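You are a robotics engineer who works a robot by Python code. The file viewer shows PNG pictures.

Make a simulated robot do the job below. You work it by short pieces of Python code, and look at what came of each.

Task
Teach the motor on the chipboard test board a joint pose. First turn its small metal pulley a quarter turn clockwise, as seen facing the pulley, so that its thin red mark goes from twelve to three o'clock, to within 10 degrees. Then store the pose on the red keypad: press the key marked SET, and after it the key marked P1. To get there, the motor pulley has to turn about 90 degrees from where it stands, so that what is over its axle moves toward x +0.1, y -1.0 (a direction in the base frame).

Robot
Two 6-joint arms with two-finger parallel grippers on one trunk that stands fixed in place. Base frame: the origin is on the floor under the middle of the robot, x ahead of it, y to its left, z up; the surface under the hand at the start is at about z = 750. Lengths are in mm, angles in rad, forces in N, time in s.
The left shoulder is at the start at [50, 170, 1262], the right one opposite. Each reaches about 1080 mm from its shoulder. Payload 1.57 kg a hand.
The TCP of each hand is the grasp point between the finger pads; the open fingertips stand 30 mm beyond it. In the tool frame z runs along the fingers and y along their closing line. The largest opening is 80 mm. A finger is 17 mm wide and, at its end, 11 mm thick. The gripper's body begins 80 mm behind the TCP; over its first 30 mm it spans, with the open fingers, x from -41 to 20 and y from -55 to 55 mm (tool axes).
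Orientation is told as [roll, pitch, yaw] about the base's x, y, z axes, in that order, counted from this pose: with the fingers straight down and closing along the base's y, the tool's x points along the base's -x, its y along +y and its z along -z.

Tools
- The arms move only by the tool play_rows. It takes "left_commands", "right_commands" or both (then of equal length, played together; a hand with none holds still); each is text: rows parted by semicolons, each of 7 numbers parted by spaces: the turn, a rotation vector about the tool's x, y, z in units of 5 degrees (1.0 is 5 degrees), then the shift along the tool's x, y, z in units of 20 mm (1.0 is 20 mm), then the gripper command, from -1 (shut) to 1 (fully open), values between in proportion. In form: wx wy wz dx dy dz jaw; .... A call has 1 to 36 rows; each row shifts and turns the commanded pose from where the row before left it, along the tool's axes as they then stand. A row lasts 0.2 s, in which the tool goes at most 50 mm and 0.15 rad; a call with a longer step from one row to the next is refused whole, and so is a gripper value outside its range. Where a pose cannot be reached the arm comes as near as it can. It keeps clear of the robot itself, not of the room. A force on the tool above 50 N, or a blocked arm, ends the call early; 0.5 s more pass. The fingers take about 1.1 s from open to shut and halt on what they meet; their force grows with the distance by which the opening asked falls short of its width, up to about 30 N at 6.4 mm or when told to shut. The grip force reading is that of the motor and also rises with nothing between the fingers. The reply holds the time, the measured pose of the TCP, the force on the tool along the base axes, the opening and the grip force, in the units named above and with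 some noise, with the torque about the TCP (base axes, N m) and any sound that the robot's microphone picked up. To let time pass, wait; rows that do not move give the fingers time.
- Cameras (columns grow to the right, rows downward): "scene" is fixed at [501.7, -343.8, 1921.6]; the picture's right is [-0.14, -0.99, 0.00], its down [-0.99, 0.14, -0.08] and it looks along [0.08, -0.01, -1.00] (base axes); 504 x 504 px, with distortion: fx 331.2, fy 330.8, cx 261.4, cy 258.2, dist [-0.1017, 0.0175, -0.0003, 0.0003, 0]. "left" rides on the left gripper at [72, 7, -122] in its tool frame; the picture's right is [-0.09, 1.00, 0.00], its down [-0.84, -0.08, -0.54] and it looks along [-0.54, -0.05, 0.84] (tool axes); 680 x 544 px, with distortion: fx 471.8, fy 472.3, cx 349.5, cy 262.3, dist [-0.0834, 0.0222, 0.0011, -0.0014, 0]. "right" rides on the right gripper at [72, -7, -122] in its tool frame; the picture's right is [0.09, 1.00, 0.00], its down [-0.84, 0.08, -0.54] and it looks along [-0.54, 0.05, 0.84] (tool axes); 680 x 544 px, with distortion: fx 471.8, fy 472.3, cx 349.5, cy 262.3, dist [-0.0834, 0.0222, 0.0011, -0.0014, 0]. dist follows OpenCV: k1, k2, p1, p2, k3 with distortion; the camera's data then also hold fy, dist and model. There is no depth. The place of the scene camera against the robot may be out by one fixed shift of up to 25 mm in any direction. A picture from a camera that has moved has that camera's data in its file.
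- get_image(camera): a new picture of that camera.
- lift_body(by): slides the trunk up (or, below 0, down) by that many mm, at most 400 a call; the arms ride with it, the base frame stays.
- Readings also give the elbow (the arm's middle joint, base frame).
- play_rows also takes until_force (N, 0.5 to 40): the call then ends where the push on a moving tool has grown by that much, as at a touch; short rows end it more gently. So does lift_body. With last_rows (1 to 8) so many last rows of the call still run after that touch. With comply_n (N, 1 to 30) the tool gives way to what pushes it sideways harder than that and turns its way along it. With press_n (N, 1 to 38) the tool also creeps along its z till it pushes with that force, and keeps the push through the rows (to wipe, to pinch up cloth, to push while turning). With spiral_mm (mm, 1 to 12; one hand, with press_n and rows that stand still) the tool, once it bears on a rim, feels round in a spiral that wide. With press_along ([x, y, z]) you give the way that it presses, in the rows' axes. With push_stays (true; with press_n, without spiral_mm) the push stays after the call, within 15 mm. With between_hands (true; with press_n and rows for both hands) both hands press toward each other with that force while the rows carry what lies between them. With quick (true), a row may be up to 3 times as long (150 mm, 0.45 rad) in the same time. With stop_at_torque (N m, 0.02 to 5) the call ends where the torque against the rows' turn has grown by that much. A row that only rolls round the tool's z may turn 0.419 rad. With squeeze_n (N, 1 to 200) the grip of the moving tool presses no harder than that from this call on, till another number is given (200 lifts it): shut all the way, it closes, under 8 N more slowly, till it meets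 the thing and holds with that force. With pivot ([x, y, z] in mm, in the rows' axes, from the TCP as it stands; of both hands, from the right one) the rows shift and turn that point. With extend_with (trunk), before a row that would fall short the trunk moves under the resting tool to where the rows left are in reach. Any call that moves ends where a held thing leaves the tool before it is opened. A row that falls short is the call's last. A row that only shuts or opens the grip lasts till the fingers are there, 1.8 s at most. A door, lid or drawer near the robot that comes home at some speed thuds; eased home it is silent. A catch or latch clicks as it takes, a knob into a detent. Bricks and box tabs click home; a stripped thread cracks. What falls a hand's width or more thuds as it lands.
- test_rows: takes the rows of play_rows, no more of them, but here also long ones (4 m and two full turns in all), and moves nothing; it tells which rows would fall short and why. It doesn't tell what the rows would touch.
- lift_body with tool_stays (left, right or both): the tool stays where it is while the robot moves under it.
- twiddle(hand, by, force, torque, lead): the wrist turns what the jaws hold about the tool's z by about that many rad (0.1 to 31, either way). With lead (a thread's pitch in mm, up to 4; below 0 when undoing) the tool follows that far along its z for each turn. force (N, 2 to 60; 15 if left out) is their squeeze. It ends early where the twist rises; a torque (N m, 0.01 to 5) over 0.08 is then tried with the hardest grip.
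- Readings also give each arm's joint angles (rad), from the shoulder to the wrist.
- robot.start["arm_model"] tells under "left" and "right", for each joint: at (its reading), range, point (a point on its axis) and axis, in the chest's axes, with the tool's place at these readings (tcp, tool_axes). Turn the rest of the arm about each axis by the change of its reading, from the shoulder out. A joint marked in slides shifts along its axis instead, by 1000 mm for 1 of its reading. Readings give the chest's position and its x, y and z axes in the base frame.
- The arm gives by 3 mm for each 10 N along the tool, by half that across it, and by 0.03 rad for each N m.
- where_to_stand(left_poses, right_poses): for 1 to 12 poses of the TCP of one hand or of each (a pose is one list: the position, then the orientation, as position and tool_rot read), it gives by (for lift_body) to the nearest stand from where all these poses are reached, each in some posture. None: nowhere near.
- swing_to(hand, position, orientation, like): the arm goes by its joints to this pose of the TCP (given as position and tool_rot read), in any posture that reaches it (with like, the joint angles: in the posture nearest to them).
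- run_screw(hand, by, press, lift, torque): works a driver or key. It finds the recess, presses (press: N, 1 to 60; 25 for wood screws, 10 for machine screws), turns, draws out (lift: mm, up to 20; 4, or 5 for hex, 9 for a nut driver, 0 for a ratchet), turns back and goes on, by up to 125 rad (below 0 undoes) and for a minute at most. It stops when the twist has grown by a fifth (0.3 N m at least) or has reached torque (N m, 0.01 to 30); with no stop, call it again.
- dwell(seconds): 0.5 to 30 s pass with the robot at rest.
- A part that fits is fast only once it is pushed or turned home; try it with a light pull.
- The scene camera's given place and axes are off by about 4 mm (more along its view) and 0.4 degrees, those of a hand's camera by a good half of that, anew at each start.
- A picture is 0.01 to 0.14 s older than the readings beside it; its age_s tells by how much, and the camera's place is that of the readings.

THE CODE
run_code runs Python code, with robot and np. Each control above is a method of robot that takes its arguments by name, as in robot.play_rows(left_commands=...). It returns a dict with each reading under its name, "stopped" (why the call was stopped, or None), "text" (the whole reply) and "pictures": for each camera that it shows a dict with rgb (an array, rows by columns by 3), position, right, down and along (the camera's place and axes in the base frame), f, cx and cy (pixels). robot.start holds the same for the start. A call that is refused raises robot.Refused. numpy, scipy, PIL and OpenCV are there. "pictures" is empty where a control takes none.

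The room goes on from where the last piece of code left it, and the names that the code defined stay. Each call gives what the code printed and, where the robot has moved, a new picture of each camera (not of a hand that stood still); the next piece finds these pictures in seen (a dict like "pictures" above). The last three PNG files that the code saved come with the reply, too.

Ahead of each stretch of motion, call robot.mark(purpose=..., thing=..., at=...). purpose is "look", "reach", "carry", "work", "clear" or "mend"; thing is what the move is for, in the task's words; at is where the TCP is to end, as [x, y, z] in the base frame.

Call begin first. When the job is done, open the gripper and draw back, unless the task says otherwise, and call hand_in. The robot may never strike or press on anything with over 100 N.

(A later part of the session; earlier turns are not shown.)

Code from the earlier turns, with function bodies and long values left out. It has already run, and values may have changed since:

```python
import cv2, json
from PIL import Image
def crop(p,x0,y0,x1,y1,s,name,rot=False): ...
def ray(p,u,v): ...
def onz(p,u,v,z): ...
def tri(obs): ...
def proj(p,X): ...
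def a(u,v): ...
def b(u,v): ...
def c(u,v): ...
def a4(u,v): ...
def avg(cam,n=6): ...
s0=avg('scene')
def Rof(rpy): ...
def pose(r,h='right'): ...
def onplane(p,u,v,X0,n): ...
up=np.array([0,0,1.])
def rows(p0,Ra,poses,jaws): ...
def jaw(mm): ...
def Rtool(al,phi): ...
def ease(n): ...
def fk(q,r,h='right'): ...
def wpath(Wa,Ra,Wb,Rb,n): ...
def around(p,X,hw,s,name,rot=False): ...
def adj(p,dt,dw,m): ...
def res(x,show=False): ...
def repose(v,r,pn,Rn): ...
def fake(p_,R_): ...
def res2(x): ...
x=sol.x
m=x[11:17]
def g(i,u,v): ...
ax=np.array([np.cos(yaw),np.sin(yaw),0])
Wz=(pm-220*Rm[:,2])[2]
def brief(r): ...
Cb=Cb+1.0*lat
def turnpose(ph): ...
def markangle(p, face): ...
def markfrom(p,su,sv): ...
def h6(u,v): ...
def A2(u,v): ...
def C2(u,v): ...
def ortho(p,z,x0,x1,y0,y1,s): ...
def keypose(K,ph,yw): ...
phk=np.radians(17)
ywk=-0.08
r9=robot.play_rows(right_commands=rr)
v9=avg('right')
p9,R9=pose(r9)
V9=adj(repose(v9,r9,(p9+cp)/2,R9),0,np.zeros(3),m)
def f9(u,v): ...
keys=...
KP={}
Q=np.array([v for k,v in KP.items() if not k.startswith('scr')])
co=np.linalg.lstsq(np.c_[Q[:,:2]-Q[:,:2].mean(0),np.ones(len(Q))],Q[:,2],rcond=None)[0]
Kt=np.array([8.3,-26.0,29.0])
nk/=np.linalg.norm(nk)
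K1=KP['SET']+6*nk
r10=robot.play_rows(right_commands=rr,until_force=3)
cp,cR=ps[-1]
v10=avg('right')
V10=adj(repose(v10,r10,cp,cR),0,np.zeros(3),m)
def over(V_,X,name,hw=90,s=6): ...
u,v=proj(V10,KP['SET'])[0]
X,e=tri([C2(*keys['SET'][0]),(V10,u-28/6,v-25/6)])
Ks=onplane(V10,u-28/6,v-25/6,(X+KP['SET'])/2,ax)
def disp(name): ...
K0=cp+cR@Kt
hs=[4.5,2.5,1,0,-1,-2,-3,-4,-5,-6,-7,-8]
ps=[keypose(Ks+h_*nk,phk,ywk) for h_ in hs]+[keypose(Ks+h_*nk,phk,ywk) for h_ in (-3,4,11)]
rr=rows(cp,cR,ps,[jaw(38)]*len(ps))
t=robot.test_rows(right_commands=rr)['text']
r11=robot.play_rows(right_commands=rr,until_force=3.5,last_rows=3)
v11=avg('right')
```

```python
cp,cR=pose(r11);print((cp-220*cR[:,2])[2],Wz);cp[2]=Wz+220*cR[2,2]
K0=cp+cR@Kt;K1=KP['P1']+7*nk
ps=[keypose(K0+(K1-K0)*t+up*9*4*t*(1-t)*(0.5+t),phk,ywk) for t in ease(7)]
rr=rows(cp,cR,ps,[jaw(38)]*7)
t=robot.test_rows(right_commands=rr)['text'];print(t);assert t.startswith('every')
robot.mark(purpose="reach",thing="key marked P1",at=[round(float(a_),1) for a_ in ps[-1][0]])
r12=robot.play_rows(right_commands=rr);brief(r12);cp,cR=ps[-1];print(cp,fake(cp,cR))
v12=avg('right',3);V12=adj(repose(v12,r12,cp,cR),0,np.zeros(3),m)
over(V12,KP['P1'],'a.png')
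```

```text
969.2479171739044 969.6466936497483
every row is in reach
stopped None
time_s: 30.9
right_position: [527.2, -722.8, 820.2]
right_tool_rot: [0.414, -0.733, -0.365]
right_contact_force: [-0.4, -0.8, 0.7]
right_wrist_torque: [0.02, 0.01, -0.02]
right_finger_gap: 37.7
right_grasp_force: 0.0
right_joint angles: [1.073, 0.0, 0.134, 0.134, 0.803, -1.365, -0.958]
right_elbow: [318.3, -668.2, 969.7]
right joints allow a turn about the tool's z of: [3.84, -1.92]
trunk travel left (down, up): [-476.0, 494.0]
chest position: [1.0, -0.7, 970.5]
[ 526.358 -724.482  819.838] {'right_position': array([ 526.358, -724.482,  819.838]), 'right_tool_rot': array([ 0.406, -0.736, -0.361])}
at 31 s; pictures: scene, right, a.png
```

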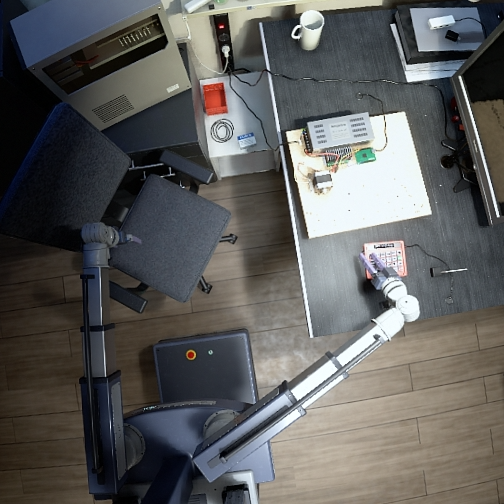

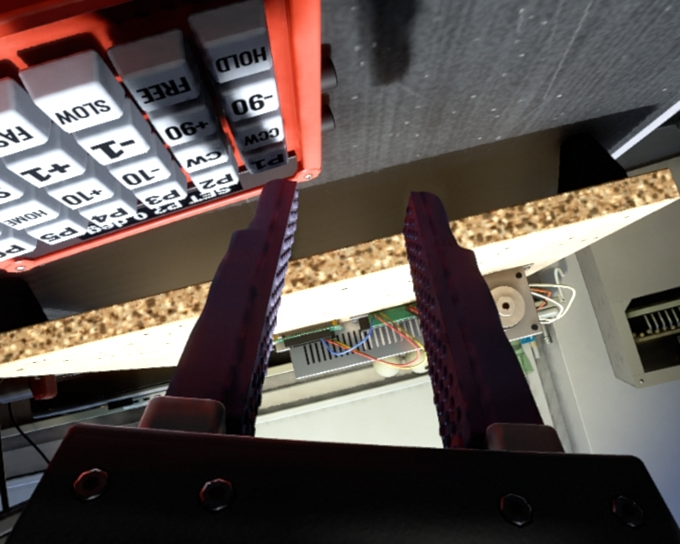

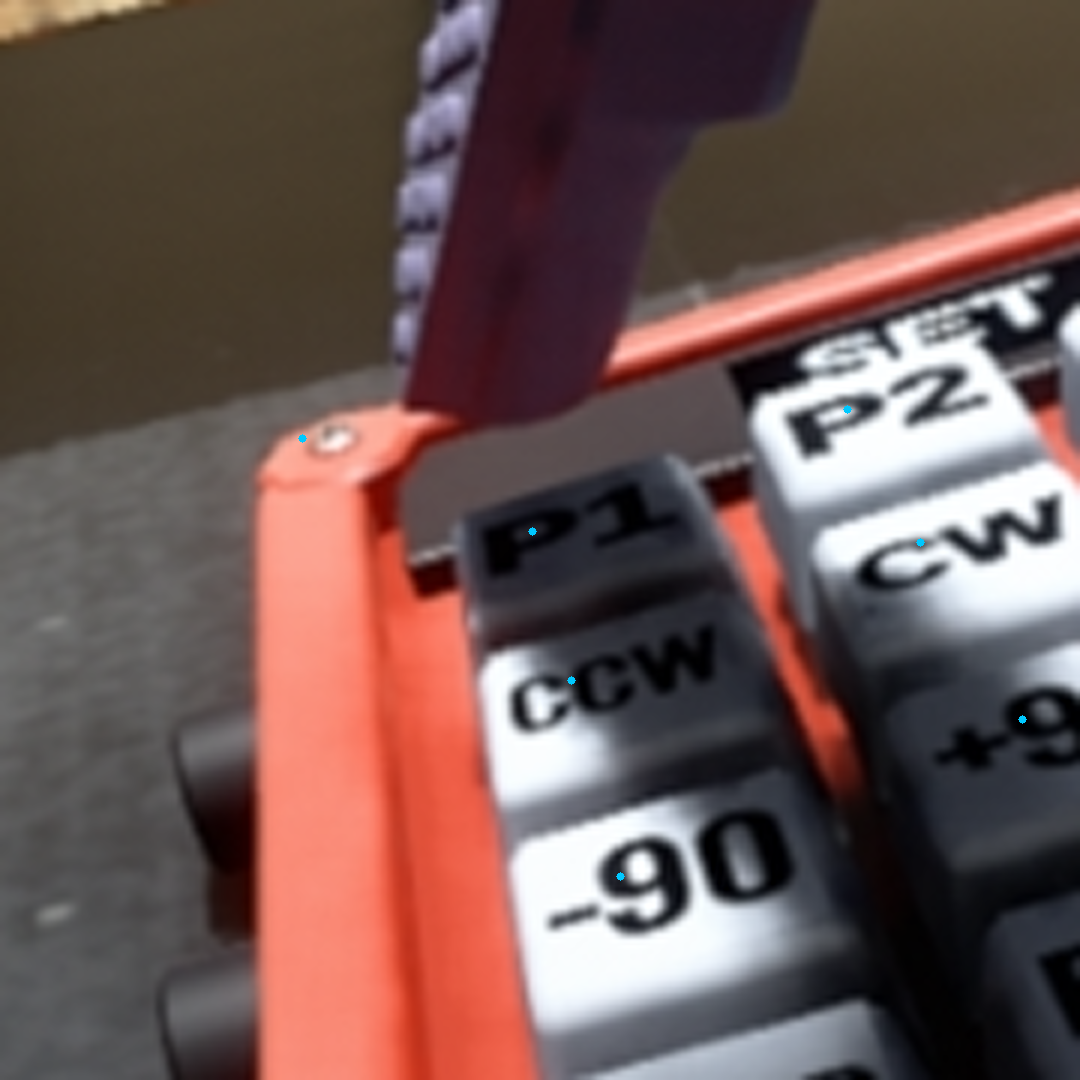

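```python
u,v=proj(V12,KP['P1'])[0]
Ks=onplane(V12,u-38/6,v+3/6,KP['P1'],ax);print(Ks)
hs=[4.5,2.5,1,0,-1,-2,-3,-4,-5,-6,-7,-8]
ps=[keypose(Ks+h_*nk,phk,ywk) for h_ in hs]+[keypose(Ks+h_*nk,phk,ywk) for h_ in (-3,4,11)]
rr=rows(cp,cR,ps,[jaw(38)]*len(ps))
t=robot.test_rows(right_commands=rr)['text'];print(t);assert t.startswith('every') and np.linalg.norm(Ks-KP['P1'])<4
robot.mark(purpose="work",thing="key marked P1",at=[round(float(a_),1) for a_ in ps[7][0]])
r13=robot.play_rows(right_commands=rr,until_force=3.5,last_rows=3);brief(r13)
v13=avg('right');sC=disp('b.png')
ims=[ortho(adj(v_,0,np.zeros(3),m),777,545,600,-860,-730,7) for v_ in (v12,v13)]
Image.fromarray(np.vstack(ims)).save('a.png')
```

```text
[ 539.478 -745.634  779.562]
every row is in reach
stopped None
time_s: 34.4
right_position: [524.3, -724.6, 827.8]
right_tool_rot: [0.433, -0.785, -0.396]
right_contact_force: [-0.9, 0.1, -0.5]
right_wrist_torque: [0.0, 0.02, -0.04]
right_finger_gap: 37.7
right_grasp_force: 0.1
right_joint angles: [1.086, 0.0, 0.131, 0.131, 0.85, -1.339, -0.976]
right_elbow: [311.8, -667.1, 970.4]
right joints allow a turn about the tool's z of: [3.84, -1.92]
a touch in row 10; it went on from row 13
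trunk travel left (down, up): [-476.0, 494.0]
chest position: [1.0, -0.6, 970.5]
heard: click, click
at 34 s; pictures: scene, right, b.png, a.png
```

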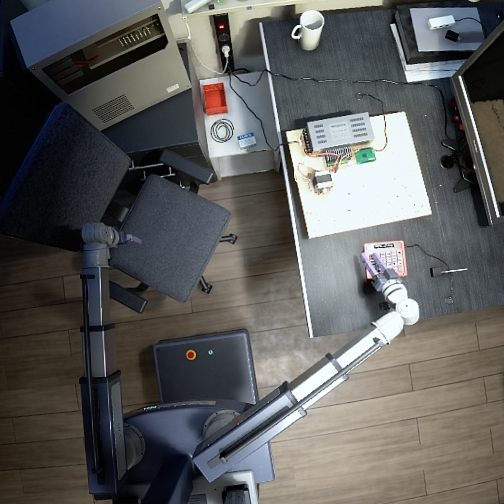

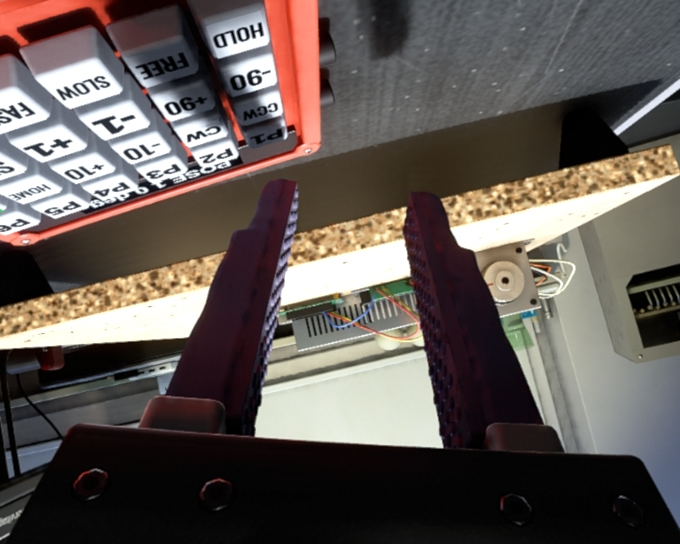

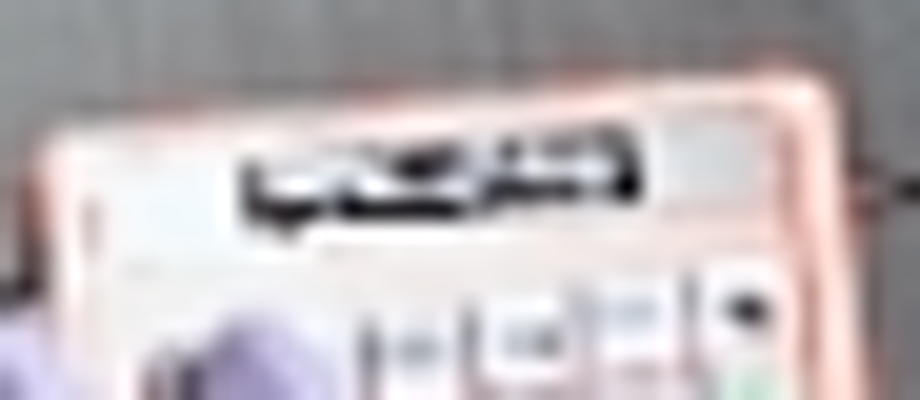

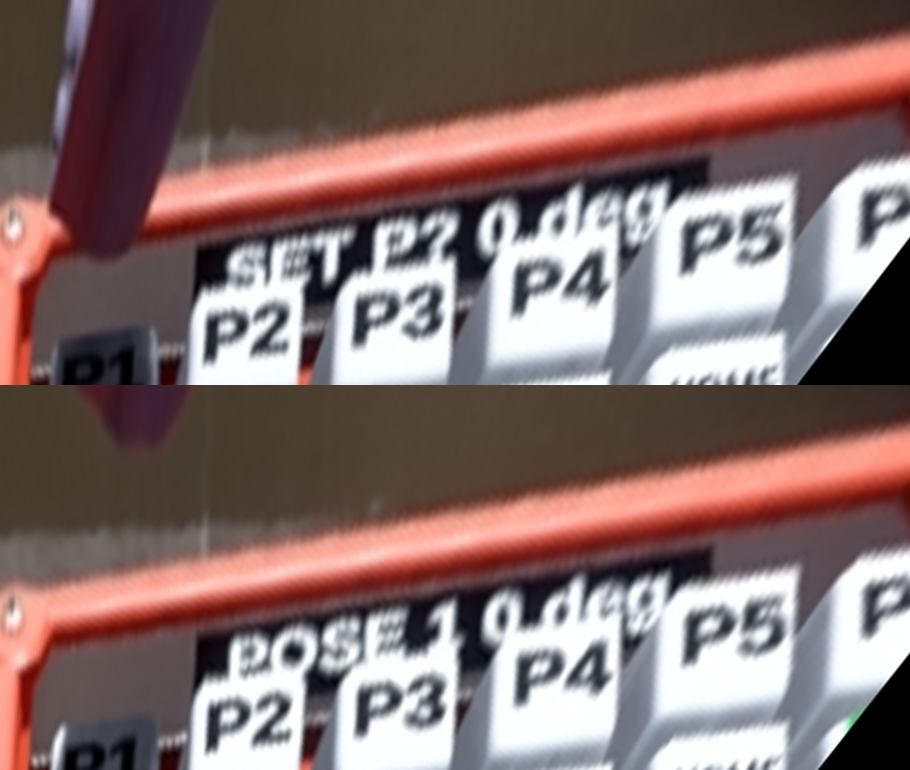

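```python
robot.mark(purpose="clear",thing="red keypad",at=[524,-725,918])
r14=robot.lift_body(by=90);brief(r14)
v14=avg('right');V14=adj(v14,0,np.zeros(3),m)
f14=around(V14,Cb-x[5]*ax,50,9,'a.png',True)
Image.fromarray(ortho(V14,777,505,600,-870,-720,7)).save('b.png')
s14=avg('scene')
Image.fromarray(cv2.resize(np.hstack([s0['rgb'][0:330,250:504],s14['rgb'][0:330,250:504]]),None,fx=2.6,fy=2.6,interpolation=cv2.INTER_CUBIC)).save('c.png')
```

```text
stopped None
time_s: 36.0
right_position: [525.0, -723.6, 918.1]
right_tool_rot: [0.436, -0.786, -0.397]
right_contact_force: [-0.1, 0.3, -0.2]
right_wrist_torque: [0.0, 0.02, -0.01]
right_finger_gap: 37.7
right_grasp_force: 0.0
right_joint angles: [1.084, 0.0, 0.129, 0.129, 0.85, -1.339, -0.974]
right_elbow: [310.6, -666.1, 1062.3]
trunk travel left (down, up): [-566.0, 404.0]
chest position: [0.4, -1.1, 1058.9]
a.png 426 127 9
at 36 s; pictures: scene, right, left, a.png, b.png, c.png
```

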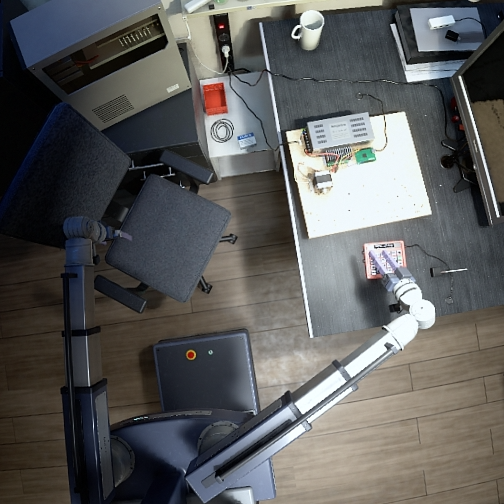

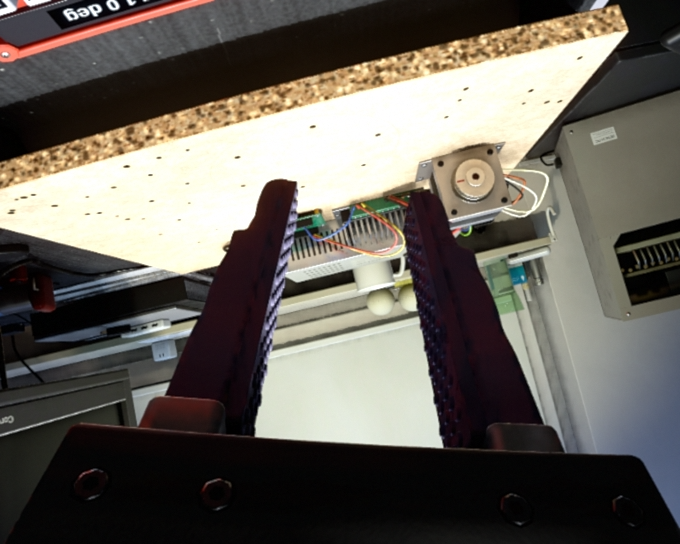

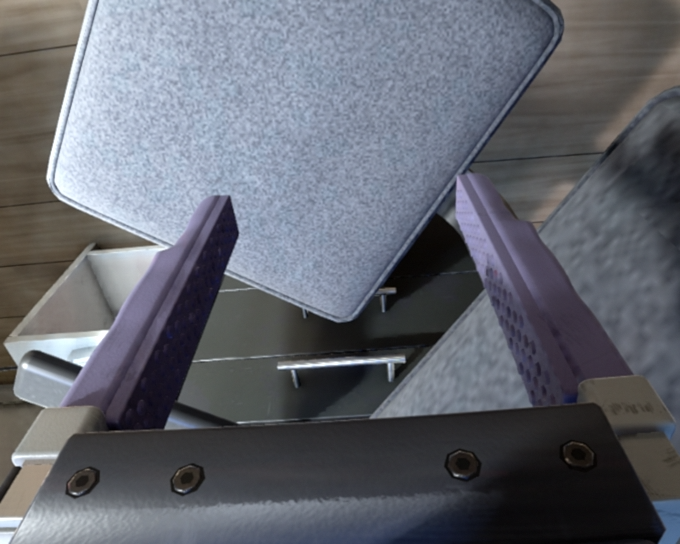

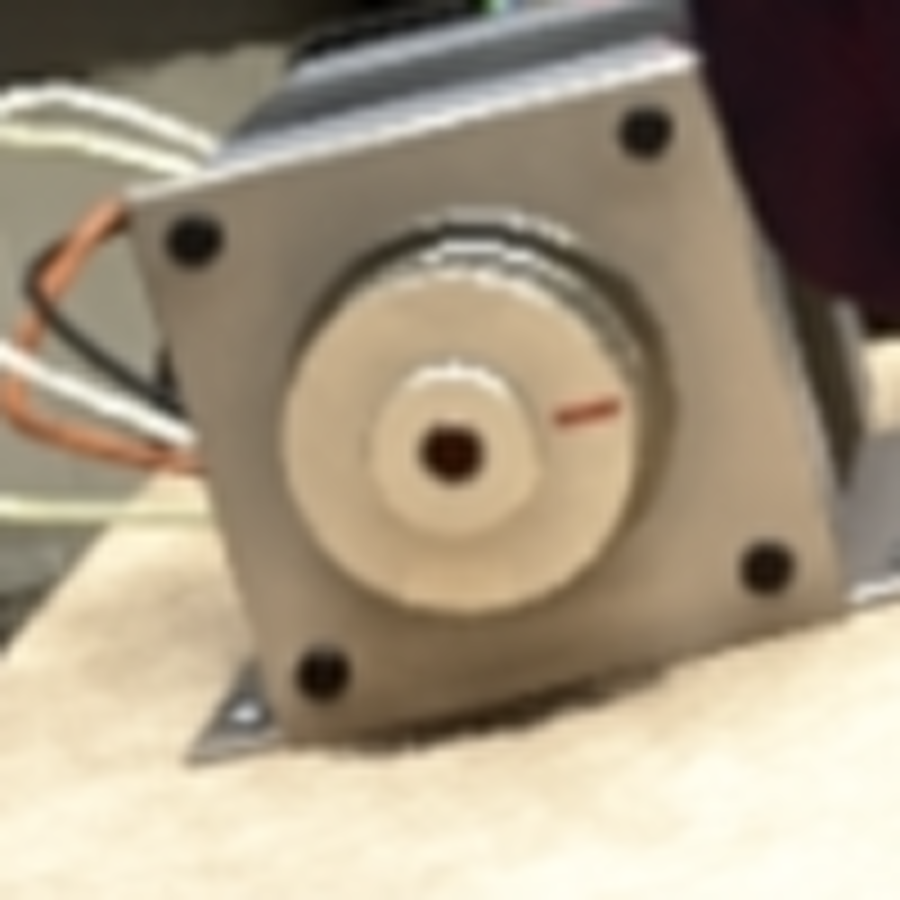

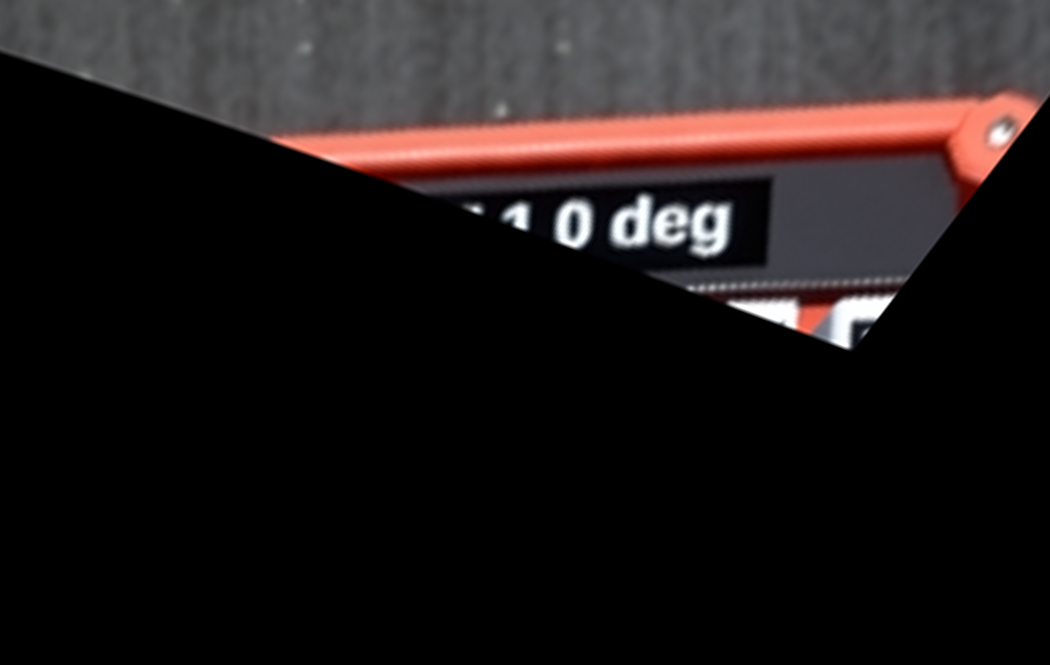

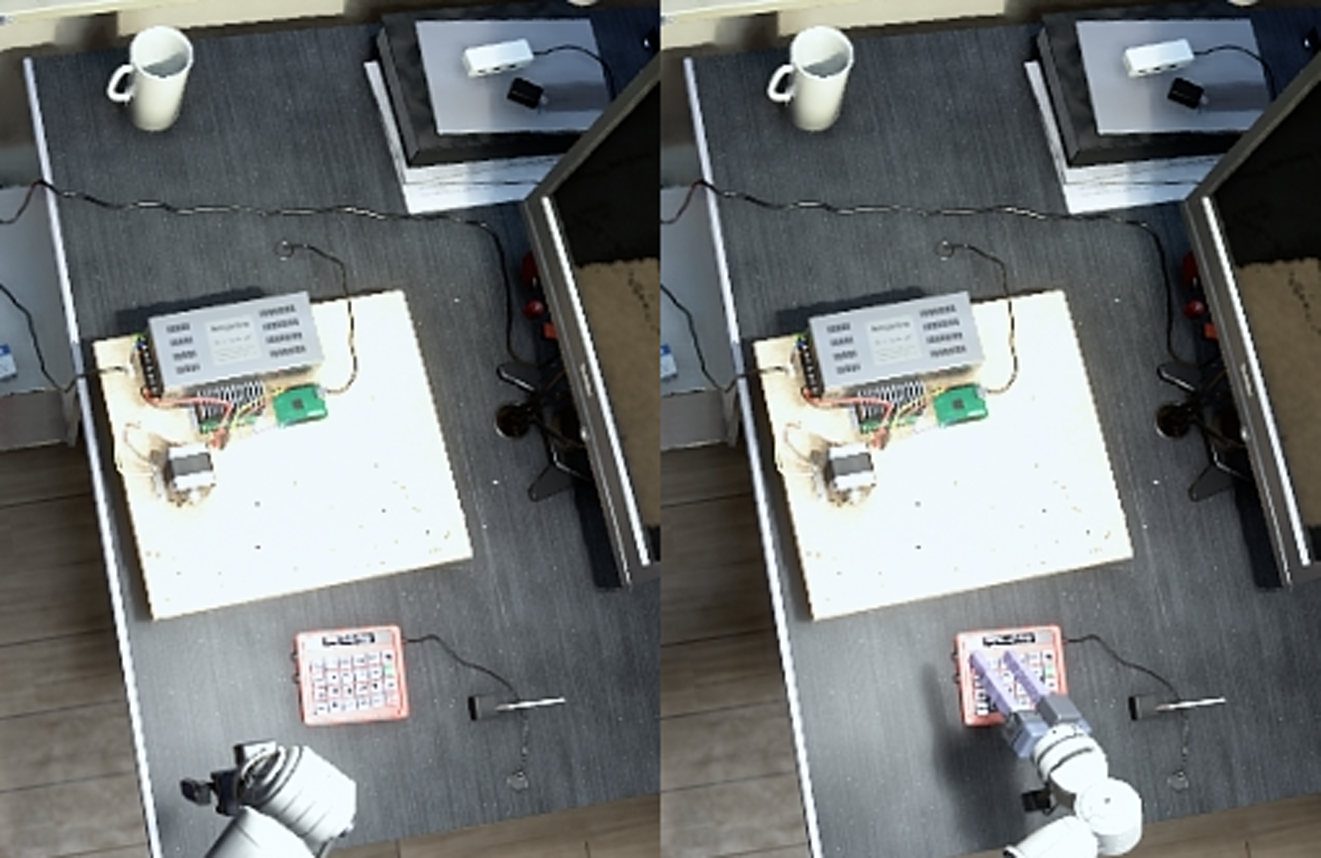

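```python
print('mark',markfrom(v14,*f14(451,454)[1:]))
cp,cR=pose(r14);d=np.array([-70,15,0.])
rr=rows(cp,cR,[(cp+d*t,cR) for t in ease(5)],[1]*5)
t=robot.test_rows(right_commands=rr)['text'];assert t.startswith('every')
robot.mark(purpose="clear",thing="red keypad",at=[round(float(a_),1) for a_ in cp+d])
r15=robot.play_rows(right_commands=rr);brief(r15)
v15=avg('right');crop(v15,0,0,340,170,3.5,'a.png',True)
```

```text
mark 90.0
stopped None
time_s: 37.5
right_position: [455.4, -710.0, 917.8]
right_tool_rot: [0.437, -0.783, -0.399]
right_contact_force: [-0.1, 0.2, 0.1]
right_wrist_torque: [-0.04, 0.02, -0.02]
right_finger_gap: 80.0
right_grasp_force: 0.1
right_joint angles: [1.175, 0.0, 0.108, 0.108, 0.862, -1.408, -1.033]
right_elbow: [250.0, -647.2, 1060.4]
right joints allow a turn about the tool's z of: [4.014, -1.92]
trunk travel left (down, up): [-566.0, 404.0]
chest position: [0.3, -1.0, 1058.9]
at 38 s; pictures: scene, right, a.png
```

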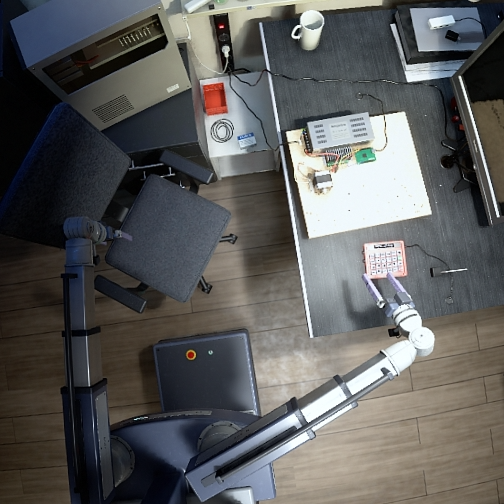

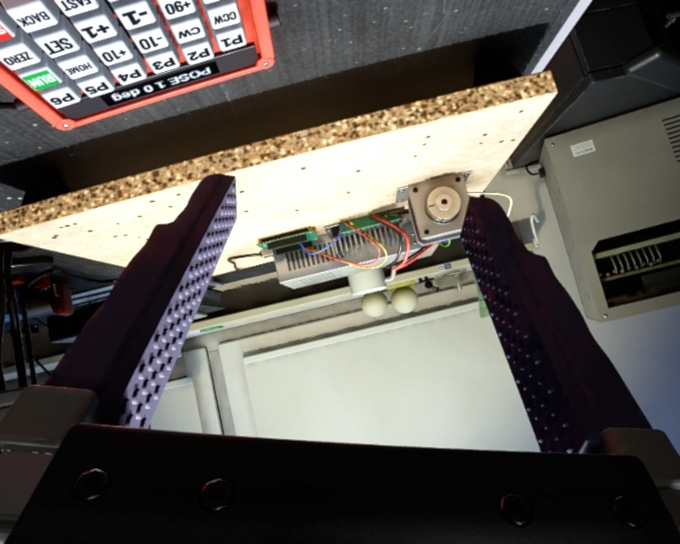

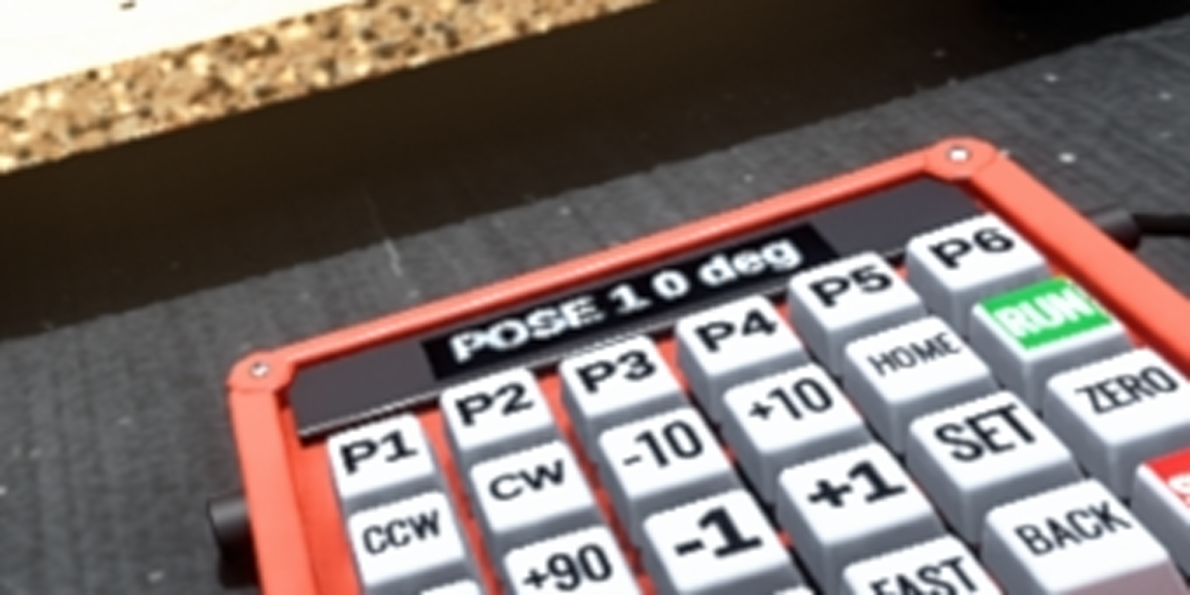

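Request:
hand_in()

```text
Handed in.
```

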